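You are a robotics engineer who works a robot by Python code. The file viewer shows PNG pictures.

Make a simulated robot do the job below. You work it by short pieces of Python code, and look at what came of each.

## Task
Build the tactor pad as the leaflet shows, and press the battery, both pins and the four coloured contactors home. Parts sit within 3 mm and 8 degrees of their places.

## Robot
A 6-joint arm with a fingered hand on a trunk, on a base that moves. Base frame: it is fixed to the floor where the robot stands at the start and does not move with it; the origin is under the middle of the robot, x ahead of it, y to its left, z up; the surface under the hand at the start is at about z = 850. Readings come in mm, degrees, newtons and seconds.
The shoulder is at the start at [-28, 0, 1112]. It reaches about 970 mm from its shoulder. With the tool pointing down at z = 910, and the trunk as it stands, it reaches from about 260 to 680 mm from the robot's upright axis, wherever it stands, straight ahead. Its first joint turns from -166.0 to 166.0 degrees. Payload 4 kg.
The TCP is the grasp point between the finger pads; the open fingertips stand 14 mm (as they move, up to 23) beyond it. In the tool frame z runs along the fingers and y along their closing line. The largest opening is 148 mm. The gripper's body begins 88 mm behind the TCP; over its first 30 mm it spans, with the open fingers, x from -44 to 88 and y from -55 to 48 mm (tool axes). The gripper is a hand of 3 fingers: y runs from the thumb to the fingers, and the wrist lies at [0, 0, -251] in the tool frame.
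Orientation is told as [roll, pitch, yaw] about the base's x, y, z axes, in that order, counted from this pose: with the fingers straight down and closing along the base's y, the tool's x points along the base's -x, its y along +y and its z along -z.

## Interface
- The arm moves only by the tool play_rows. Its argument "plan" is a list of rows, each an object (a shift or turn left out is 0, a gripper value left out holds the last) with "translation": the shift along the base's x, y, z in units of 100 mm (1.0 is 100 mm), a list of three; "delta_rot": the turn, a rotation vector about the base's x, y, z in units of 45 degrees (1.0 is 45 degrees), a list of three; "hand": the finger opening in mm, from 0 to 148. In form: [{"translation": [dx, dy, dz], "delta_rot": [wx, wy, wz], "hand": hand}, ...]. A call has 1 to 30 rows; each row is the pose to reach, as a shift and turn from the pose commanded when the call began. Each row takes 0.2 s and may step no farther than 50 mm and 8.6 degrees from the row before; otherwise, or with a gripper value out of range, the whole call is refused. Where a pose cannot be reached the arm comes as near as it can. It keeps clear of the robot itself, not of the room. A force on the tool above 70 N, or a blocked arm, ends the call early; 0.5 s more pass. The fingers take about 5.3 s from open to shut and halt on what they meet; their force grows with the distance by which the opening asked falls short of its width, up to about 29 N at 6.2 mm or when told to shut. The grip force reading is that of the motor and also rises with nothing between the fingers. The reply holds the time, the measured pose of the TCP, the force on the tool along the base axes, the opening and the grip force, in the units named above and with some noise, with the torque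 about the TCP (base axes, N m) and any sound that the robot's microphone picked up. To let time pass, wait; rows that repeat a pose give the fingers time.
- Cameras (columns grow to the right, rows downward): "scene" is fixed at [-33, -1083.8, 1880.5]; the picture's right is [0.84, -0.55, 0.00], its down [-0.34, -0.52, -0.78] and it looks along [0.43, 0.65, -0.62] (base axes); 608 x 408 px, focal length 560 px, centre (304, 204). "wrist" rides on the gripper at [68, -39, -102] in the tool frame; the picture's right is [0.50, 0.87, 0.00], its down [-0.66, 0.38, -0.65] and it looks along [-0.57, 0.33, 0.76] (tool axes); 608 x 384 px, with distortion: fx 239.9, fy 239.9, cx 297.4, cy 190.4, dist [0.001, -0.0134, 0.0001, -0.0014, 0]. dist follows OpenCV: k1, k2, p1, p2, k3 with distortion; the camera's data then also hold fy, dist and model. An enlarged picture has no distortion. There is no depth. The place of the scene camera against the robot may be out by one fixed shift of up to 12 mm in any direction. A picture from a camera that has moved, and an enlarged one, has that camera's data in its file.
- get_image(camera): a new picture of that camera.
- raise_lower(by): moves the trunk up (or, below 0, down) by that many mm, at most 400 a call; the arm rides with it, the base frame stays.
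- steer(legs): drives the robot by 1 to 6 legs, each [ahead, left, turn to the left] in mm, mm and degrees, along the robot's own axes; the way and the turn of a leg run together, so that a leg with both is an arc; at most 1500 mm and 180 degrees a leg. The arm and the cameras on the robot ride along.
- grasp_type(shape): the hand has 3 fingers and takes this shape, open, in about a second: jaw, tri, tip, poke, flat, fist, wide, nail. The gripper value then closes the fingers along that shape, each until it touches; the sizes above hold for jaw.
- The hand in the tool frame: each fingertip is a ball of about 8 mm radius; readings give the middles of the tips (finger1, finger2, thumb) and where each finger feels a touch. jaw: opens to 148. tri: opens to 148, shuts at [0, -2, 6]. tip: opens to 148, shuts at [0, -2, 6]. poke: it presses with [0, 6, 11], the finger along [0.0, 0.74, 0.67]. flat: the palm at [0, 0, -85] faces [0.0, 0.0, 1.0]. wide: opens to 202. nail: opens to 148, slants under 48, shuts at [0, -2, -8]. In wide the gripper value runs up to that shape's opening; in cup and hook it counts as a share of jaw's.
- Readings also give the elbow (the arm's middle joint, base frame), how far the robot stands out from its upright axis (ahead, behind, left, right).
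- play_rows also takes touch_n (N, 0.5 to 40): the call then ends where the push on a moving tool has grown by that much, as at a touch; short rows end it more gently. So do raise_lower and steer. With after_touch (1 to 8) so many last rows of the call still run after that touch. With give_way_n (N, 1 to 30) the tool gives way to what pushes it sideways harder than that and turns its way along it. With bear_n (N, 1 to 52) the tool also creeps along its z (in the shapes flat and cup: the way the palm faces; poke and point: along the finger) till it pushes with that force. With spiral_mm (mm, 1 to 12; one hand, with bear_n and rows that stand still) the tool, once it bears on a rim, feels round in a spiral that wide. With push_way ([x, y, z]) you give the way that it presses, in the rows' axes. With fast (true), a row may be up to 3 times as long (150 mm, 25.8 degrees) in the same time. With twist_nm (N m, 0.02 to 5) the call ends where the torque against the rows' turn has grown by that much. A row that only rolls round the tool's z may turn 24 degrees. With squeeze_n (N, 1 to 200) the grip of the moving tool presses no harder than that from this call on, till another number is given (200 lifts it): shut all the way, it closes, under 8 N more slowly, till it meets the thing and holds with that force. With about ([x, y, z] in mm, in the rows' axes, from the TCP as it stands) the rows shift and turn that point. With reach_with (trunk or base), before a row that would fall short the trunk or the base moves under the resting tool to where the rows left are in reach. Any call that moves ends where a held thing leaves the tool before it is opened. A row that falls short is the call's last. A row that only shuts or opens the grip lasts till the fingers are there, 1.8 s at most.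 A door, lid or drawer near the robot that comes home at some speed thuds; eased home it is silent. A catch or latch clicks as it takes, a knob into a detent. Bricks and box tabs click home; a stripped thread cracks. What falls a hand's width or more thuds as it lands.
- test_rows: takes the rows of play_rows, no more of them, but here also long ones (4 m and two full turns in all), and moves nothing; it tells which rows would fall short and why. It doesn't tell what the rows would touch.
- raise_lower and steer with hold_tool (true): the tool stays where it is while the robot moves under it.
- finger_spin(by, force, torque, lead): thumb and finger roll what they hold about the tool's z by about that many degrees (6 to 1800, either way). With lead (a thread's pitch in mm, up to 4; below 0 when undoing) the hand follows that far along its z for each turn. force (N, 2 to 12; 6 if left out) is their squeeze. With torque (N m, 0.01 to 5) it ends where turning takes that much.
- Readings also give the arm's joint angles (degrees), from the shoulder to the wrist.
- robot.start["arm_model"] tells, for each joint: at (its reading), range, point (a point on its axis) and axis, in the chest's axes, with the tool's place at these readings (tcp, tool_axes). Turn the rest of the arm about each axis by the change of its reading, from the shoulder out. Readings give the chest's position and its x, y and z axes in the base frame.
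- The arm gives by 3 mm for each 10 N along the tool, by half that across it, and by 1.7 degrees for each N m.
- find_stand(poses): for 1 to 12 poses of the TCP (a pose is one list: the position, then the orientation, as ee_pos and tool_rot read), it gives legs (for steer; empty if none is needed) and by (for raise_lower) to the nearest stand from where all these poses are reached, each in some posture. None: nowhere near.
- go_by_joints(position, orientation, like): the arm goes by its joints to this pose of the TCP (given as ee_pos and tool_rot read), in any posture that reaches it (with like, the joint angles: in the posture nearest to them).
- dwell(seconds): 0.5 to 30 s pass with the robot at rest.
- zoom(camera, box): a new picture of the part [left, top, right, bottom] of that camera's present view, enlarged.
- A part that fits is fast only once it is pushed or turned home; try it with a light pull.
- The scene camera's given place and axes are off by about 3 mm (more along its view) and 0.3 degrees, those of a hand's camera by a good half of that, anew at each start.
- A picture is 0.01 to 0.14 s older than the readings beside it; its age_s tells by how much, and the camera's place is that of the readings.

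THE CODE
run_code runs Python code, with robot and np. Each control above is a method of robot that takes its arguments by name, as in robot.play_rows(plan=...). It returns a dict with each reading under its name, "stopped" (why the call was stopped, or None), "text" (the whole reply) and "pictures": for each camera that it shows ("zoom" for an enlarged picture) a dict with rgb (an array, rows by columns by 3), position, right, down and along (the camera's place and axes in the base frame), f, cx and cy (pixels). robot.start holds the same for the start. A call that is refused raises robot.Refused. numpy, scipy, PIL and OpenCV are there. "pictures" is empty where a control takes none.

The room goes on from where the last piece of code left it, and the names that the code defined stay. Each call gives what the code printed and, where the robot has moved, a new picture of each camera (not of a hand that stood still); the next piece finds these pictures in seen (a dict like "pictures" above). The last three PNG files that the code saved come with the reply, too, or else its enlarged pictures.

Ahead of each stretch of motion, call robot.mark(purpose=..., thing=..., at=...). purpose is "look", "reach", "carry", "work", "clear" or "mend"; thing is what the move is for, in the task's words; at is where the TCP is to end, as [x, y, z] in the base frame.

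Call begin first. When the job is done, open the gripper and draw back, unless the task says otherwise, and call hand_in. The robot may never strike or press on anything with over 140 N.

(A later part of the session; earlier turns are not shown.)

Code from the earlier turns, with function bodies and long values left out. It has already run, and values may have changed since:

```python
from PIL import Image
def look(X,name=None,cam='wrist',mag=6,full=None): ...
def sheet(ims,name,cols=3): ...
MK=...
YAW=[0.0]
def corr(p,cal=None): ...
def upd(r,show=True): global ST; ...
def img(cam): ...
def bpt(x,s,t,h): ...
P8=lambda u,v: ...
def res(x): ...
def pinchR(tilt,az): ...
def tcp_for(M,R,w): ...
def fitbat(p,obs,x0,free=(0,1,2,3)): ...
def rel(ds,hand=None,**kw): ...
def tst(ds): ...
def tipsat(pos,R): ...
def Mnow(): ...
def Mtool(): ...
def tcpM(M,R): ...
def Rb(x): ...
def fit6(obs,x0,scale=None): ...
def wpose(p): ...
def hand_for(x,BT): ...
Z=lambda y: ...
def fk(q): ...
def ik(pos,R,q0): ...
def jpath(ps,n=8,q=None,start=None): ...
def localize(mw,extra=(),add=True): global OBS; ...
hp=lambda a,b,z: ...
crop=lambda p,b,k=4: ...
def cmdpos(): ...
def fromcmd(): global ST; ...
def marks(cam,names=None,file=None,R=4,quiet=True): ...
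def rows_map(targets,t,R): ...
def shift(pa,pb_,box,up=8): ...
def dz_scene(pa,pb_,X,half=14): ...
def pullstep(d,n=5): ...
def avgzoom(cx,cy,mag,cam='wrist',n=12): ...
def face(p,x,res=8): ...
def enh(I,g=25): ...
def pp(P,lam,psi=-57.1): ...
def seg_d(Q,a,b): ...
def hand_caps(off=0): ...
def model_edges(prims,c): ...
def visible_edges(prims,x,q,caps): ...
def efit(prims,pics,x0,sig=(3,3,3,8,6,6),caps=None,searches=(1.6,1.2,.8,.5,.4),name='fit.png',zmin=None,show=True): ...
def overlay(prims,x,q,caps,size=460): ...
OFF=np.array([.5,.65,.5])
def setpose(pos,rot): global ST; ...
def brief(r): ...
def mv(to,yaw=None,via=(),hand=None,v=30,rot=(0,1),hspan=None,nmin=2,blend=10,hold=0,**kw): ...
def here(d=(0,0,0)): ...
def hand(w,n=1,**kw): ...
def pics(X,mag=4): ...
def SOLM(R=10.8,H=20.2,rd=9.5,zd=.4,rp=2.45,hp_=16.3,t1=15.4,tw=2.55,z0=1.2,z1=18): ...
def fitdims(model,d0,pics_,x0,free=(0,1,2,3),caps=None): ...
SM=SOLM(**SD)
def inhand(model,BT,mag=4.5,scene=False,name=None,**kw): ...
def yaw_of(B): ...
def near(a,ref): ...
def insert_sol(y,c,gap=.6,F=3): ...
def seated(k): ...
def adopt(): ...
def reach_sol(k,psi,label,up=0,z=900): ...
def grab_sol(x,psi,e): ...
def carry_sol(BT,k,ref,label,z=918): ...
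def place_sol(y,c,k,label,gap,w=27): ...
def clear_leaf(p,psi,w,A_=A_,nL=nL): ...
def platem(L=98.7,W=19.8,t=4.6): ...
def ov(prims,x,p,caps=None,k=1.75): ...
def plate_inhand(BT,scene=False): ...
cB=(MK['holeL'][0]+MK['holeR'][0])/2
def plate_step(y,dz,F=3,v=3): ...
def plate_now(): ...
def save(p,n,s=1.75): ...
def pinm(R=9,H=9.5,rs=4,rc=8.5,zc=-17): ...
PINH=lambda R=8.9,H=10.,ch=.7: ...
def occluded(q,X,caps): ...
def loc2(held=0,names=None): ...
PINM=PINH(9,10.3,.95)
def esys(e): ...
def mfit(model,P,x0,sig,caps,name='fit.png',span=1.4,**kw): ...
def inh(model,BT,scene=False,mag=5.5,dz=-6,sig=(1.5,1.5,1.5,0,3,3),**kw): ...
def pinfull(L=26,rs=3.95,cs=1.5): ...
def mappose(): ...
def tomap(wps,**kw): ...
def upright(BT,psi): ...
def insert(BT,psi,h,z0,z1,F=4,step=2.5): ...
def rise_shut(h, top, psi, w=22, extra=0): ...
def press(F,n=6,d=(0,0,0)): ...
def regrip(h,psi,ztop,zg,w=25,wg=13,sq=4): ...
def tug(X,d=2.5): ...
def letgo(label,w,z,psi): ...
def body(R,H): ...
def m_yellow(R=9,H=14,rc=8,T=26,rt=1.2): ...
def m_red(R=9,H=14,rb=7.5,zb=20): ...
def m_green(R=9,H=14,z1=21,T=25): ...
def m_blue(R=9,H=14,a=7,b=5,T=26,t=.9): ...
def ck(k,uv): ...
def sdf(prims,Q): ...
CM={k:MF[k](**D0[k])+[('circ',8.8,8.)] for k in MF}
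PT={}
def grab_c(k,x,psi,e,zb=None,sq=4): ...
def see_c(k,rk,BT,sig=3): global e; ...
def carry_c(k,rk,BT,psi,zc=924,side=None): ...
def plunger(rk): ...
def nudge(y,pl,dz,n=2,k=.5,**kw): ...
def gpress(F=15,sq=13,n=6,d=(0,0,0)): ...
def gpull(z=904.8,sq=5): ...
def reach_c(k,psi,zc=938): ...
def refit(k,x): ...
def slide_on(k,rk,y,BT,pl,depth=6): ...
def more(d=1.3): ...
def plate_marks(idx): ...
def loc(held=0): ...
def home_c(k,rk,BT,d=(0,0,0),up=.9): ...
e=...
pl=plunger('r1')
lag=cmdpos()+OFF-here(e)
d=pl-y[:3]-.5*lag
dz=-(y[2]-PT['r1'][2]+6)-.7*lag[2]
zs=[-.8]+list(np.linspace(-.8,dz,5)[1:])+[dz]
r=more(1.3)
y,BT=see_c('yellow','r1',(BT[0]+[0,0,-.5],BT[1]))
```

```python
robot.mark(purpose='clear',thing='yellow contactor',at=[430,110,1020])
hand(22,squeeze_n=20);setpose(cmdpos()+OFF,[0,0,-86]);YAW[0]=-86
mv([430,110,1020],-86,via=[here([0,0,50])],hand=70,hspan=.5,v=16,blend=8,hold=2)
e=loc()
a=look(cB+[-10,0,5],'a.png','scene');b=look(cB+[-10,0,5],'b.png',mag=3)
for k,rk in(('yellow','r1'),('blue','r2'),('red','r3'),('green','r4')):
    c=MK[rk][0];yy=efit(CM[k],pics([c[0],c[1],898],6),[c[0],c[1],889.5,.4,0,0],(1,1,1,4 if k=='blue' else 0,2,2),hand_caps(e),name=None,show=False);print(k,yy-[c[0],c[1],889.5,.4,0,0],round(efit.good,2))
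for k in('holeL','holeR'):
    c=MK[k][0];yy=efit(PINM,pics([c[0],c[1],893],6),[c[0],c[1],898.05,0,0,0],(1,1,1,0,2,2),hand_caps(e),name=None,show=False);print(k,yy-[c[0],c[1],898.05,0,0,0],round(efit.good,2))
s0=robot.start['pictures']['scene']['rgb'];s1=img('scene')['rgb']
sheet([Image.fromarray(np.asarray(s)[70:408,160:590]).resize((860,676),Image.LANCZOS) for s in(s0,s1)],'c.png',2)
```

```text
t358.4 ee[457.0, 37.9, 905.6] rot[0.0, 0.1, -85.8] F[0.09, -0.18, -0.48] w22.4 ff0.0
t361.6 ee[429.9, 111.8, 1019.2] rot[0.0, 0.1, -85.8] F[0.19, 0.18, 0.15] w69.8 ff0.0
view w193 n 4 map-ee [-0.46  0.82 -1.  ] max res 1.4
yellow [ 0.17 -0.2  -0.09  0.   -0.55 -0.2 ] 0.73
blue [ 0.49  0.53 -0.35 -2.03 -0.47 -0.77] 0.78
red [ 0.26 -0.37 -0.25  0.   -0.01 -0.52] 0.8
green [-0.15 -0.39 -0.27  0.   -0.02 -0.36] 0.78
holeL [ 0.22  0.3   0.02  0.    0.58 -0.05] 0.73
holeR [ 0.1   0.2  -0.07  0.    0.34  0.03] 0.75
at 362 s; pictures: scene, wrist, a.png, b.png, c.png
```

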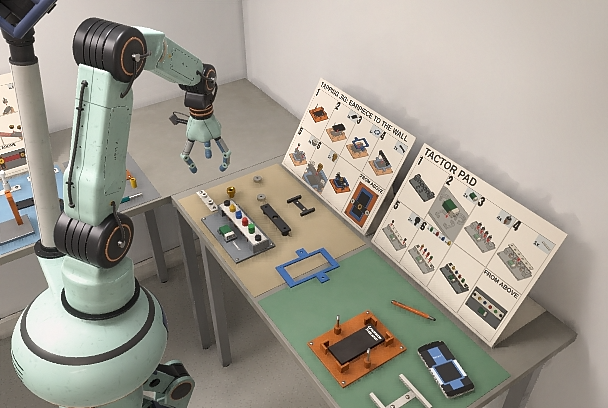

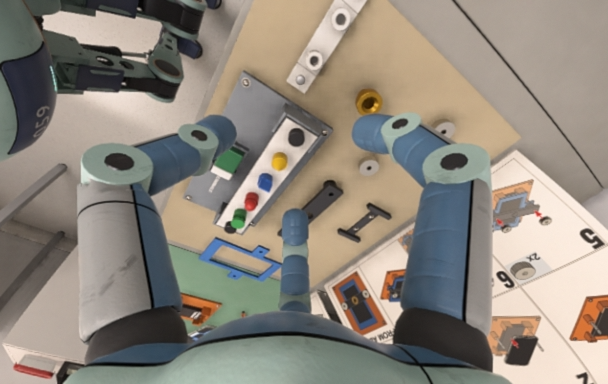

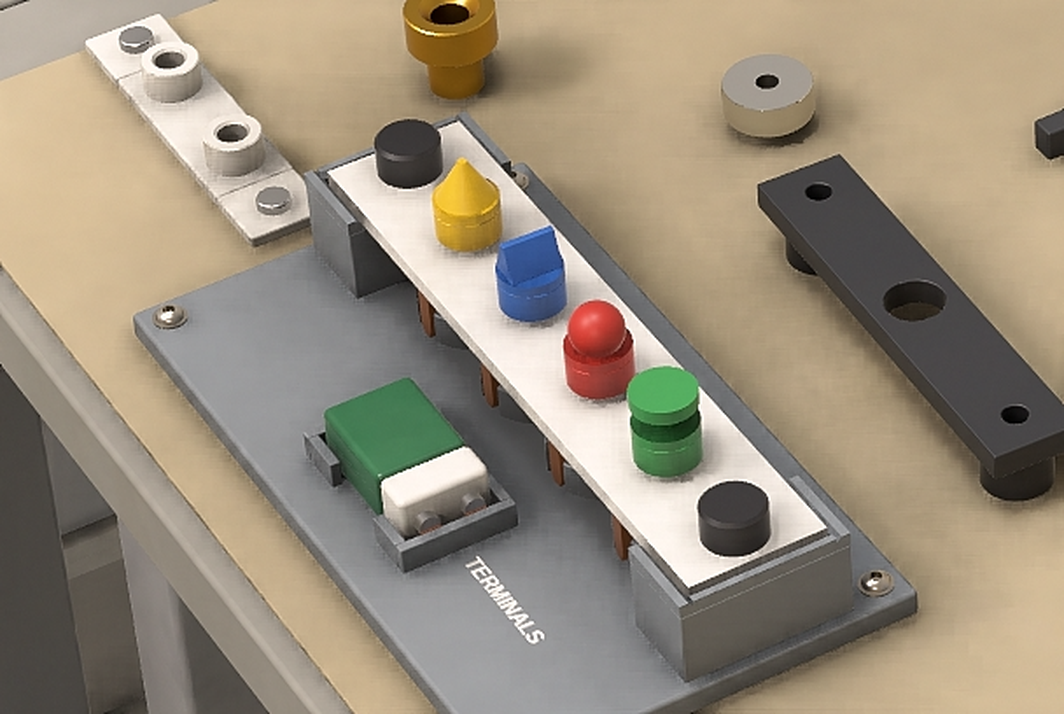

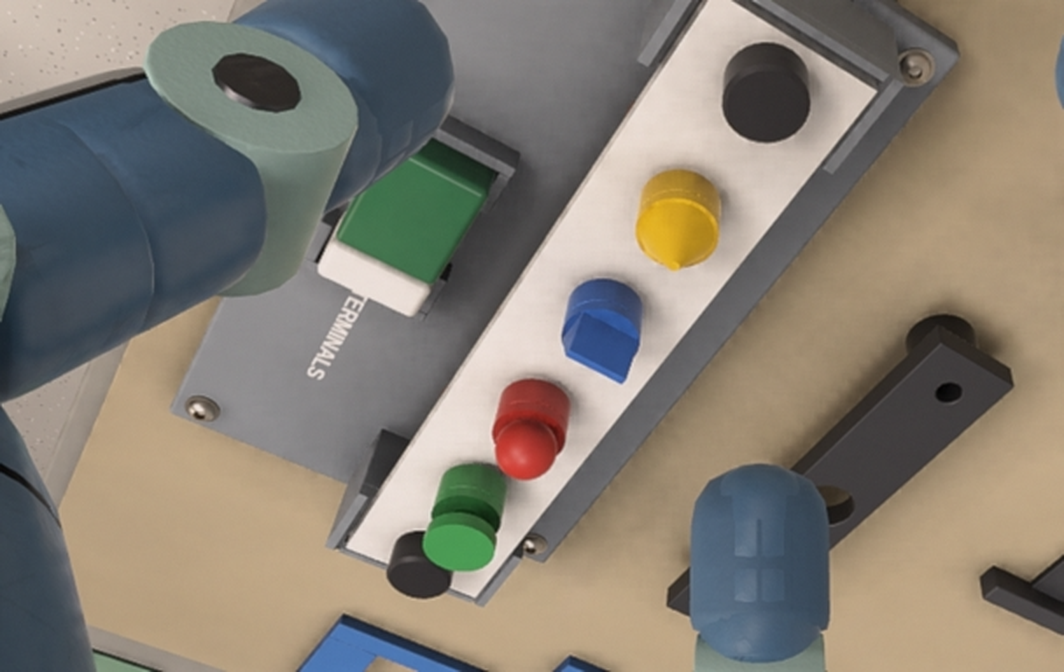

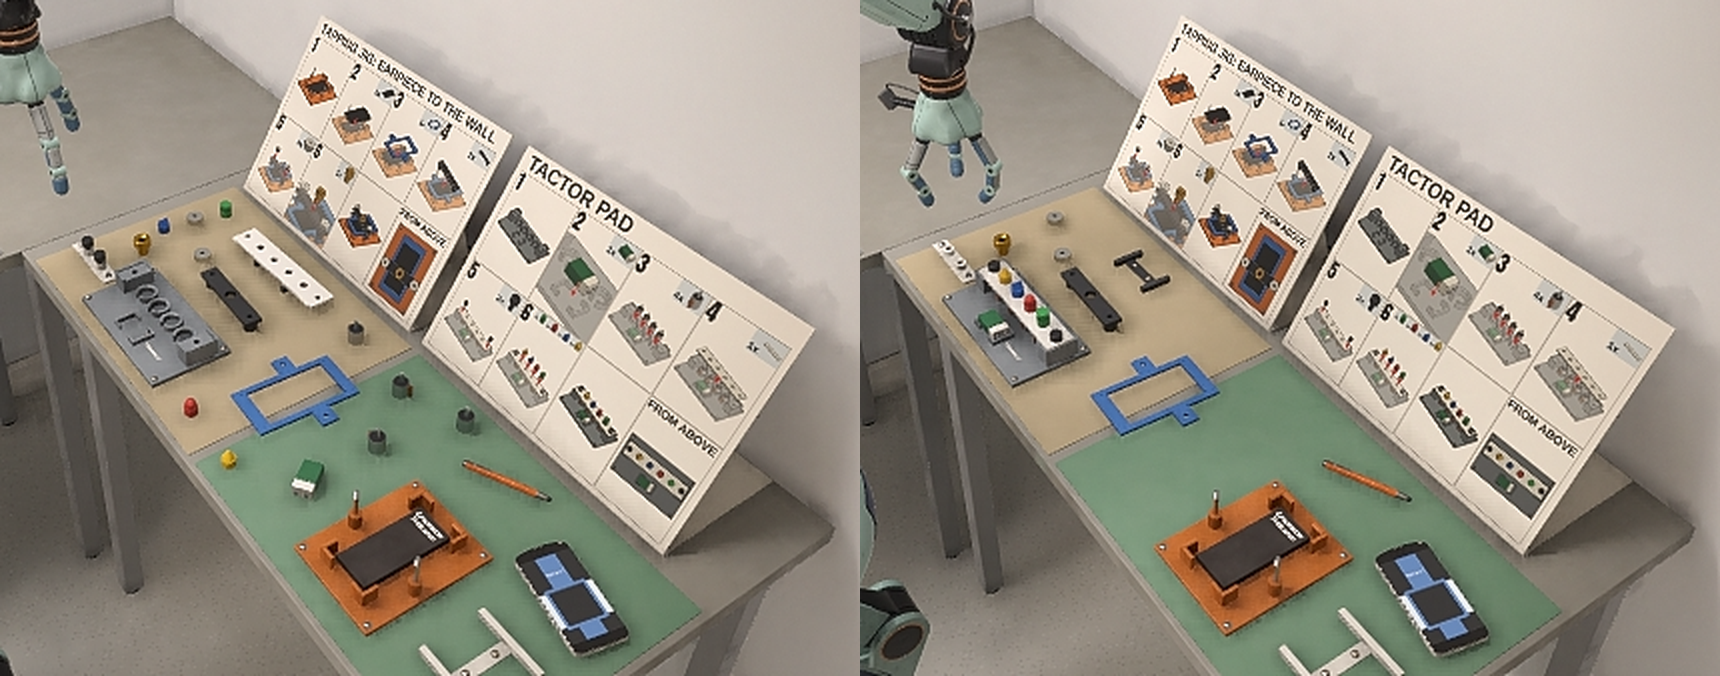

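```python
TB=[p for p in SM if p[0]=='box'];ims=[]
for rk in('r1','r2','r3','r4'):
    c=MK[rk][0];p=look(np.array([c[0]-13,c[1],870]),None,'scene')
    tb=[('box',TB[0][1],(TB[0][2][0],TB[0][2][1],-11))]
    yy=efit(tb,[p],[c[0],c[1],882.2,180.4,0,0],(.3,.3,0,8,0,0),None,name=None,show=False);print(rk,yy-[c[0],c[1],882.2,180.4,0,0]);ims.append(overlay(TB,np.array([c[0],c[1],882.2,180.4,0,0]),corr(p),None,360))
sheet(ims,'a.png',4)
```

```text
r1 [-0.24  0.11  0.    2.76 -0.   -0.  ]
r2 [-0.54  0.02 -0.    2.8  -0.   -0.  ]
r3 [-0.58  0.05 -0.    5.6  -0.   -0.  ]
r4 [-0.49 -0.1  -0.   -1.92 -0.    0.  ]
at 362 s; pictures: a.png
```

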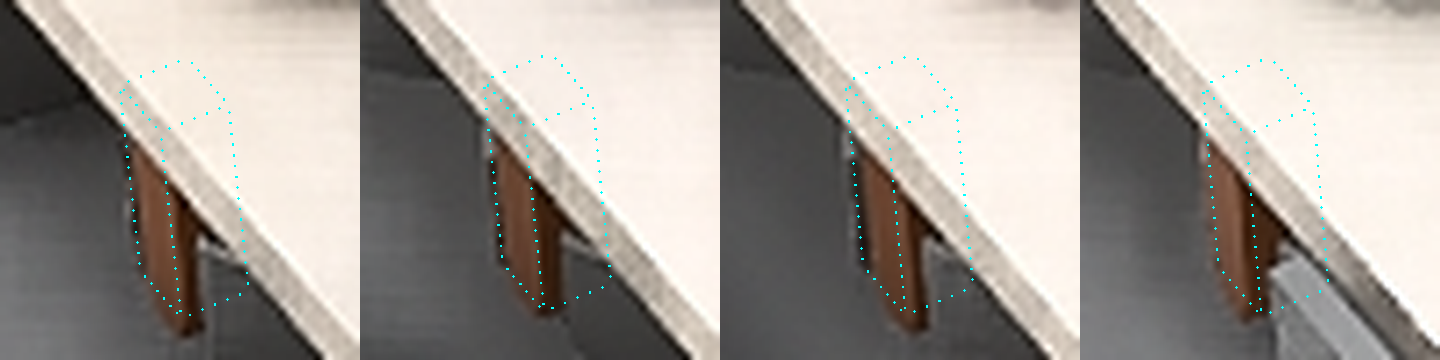

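Request:
hand_in()

```text
Handed in.
```

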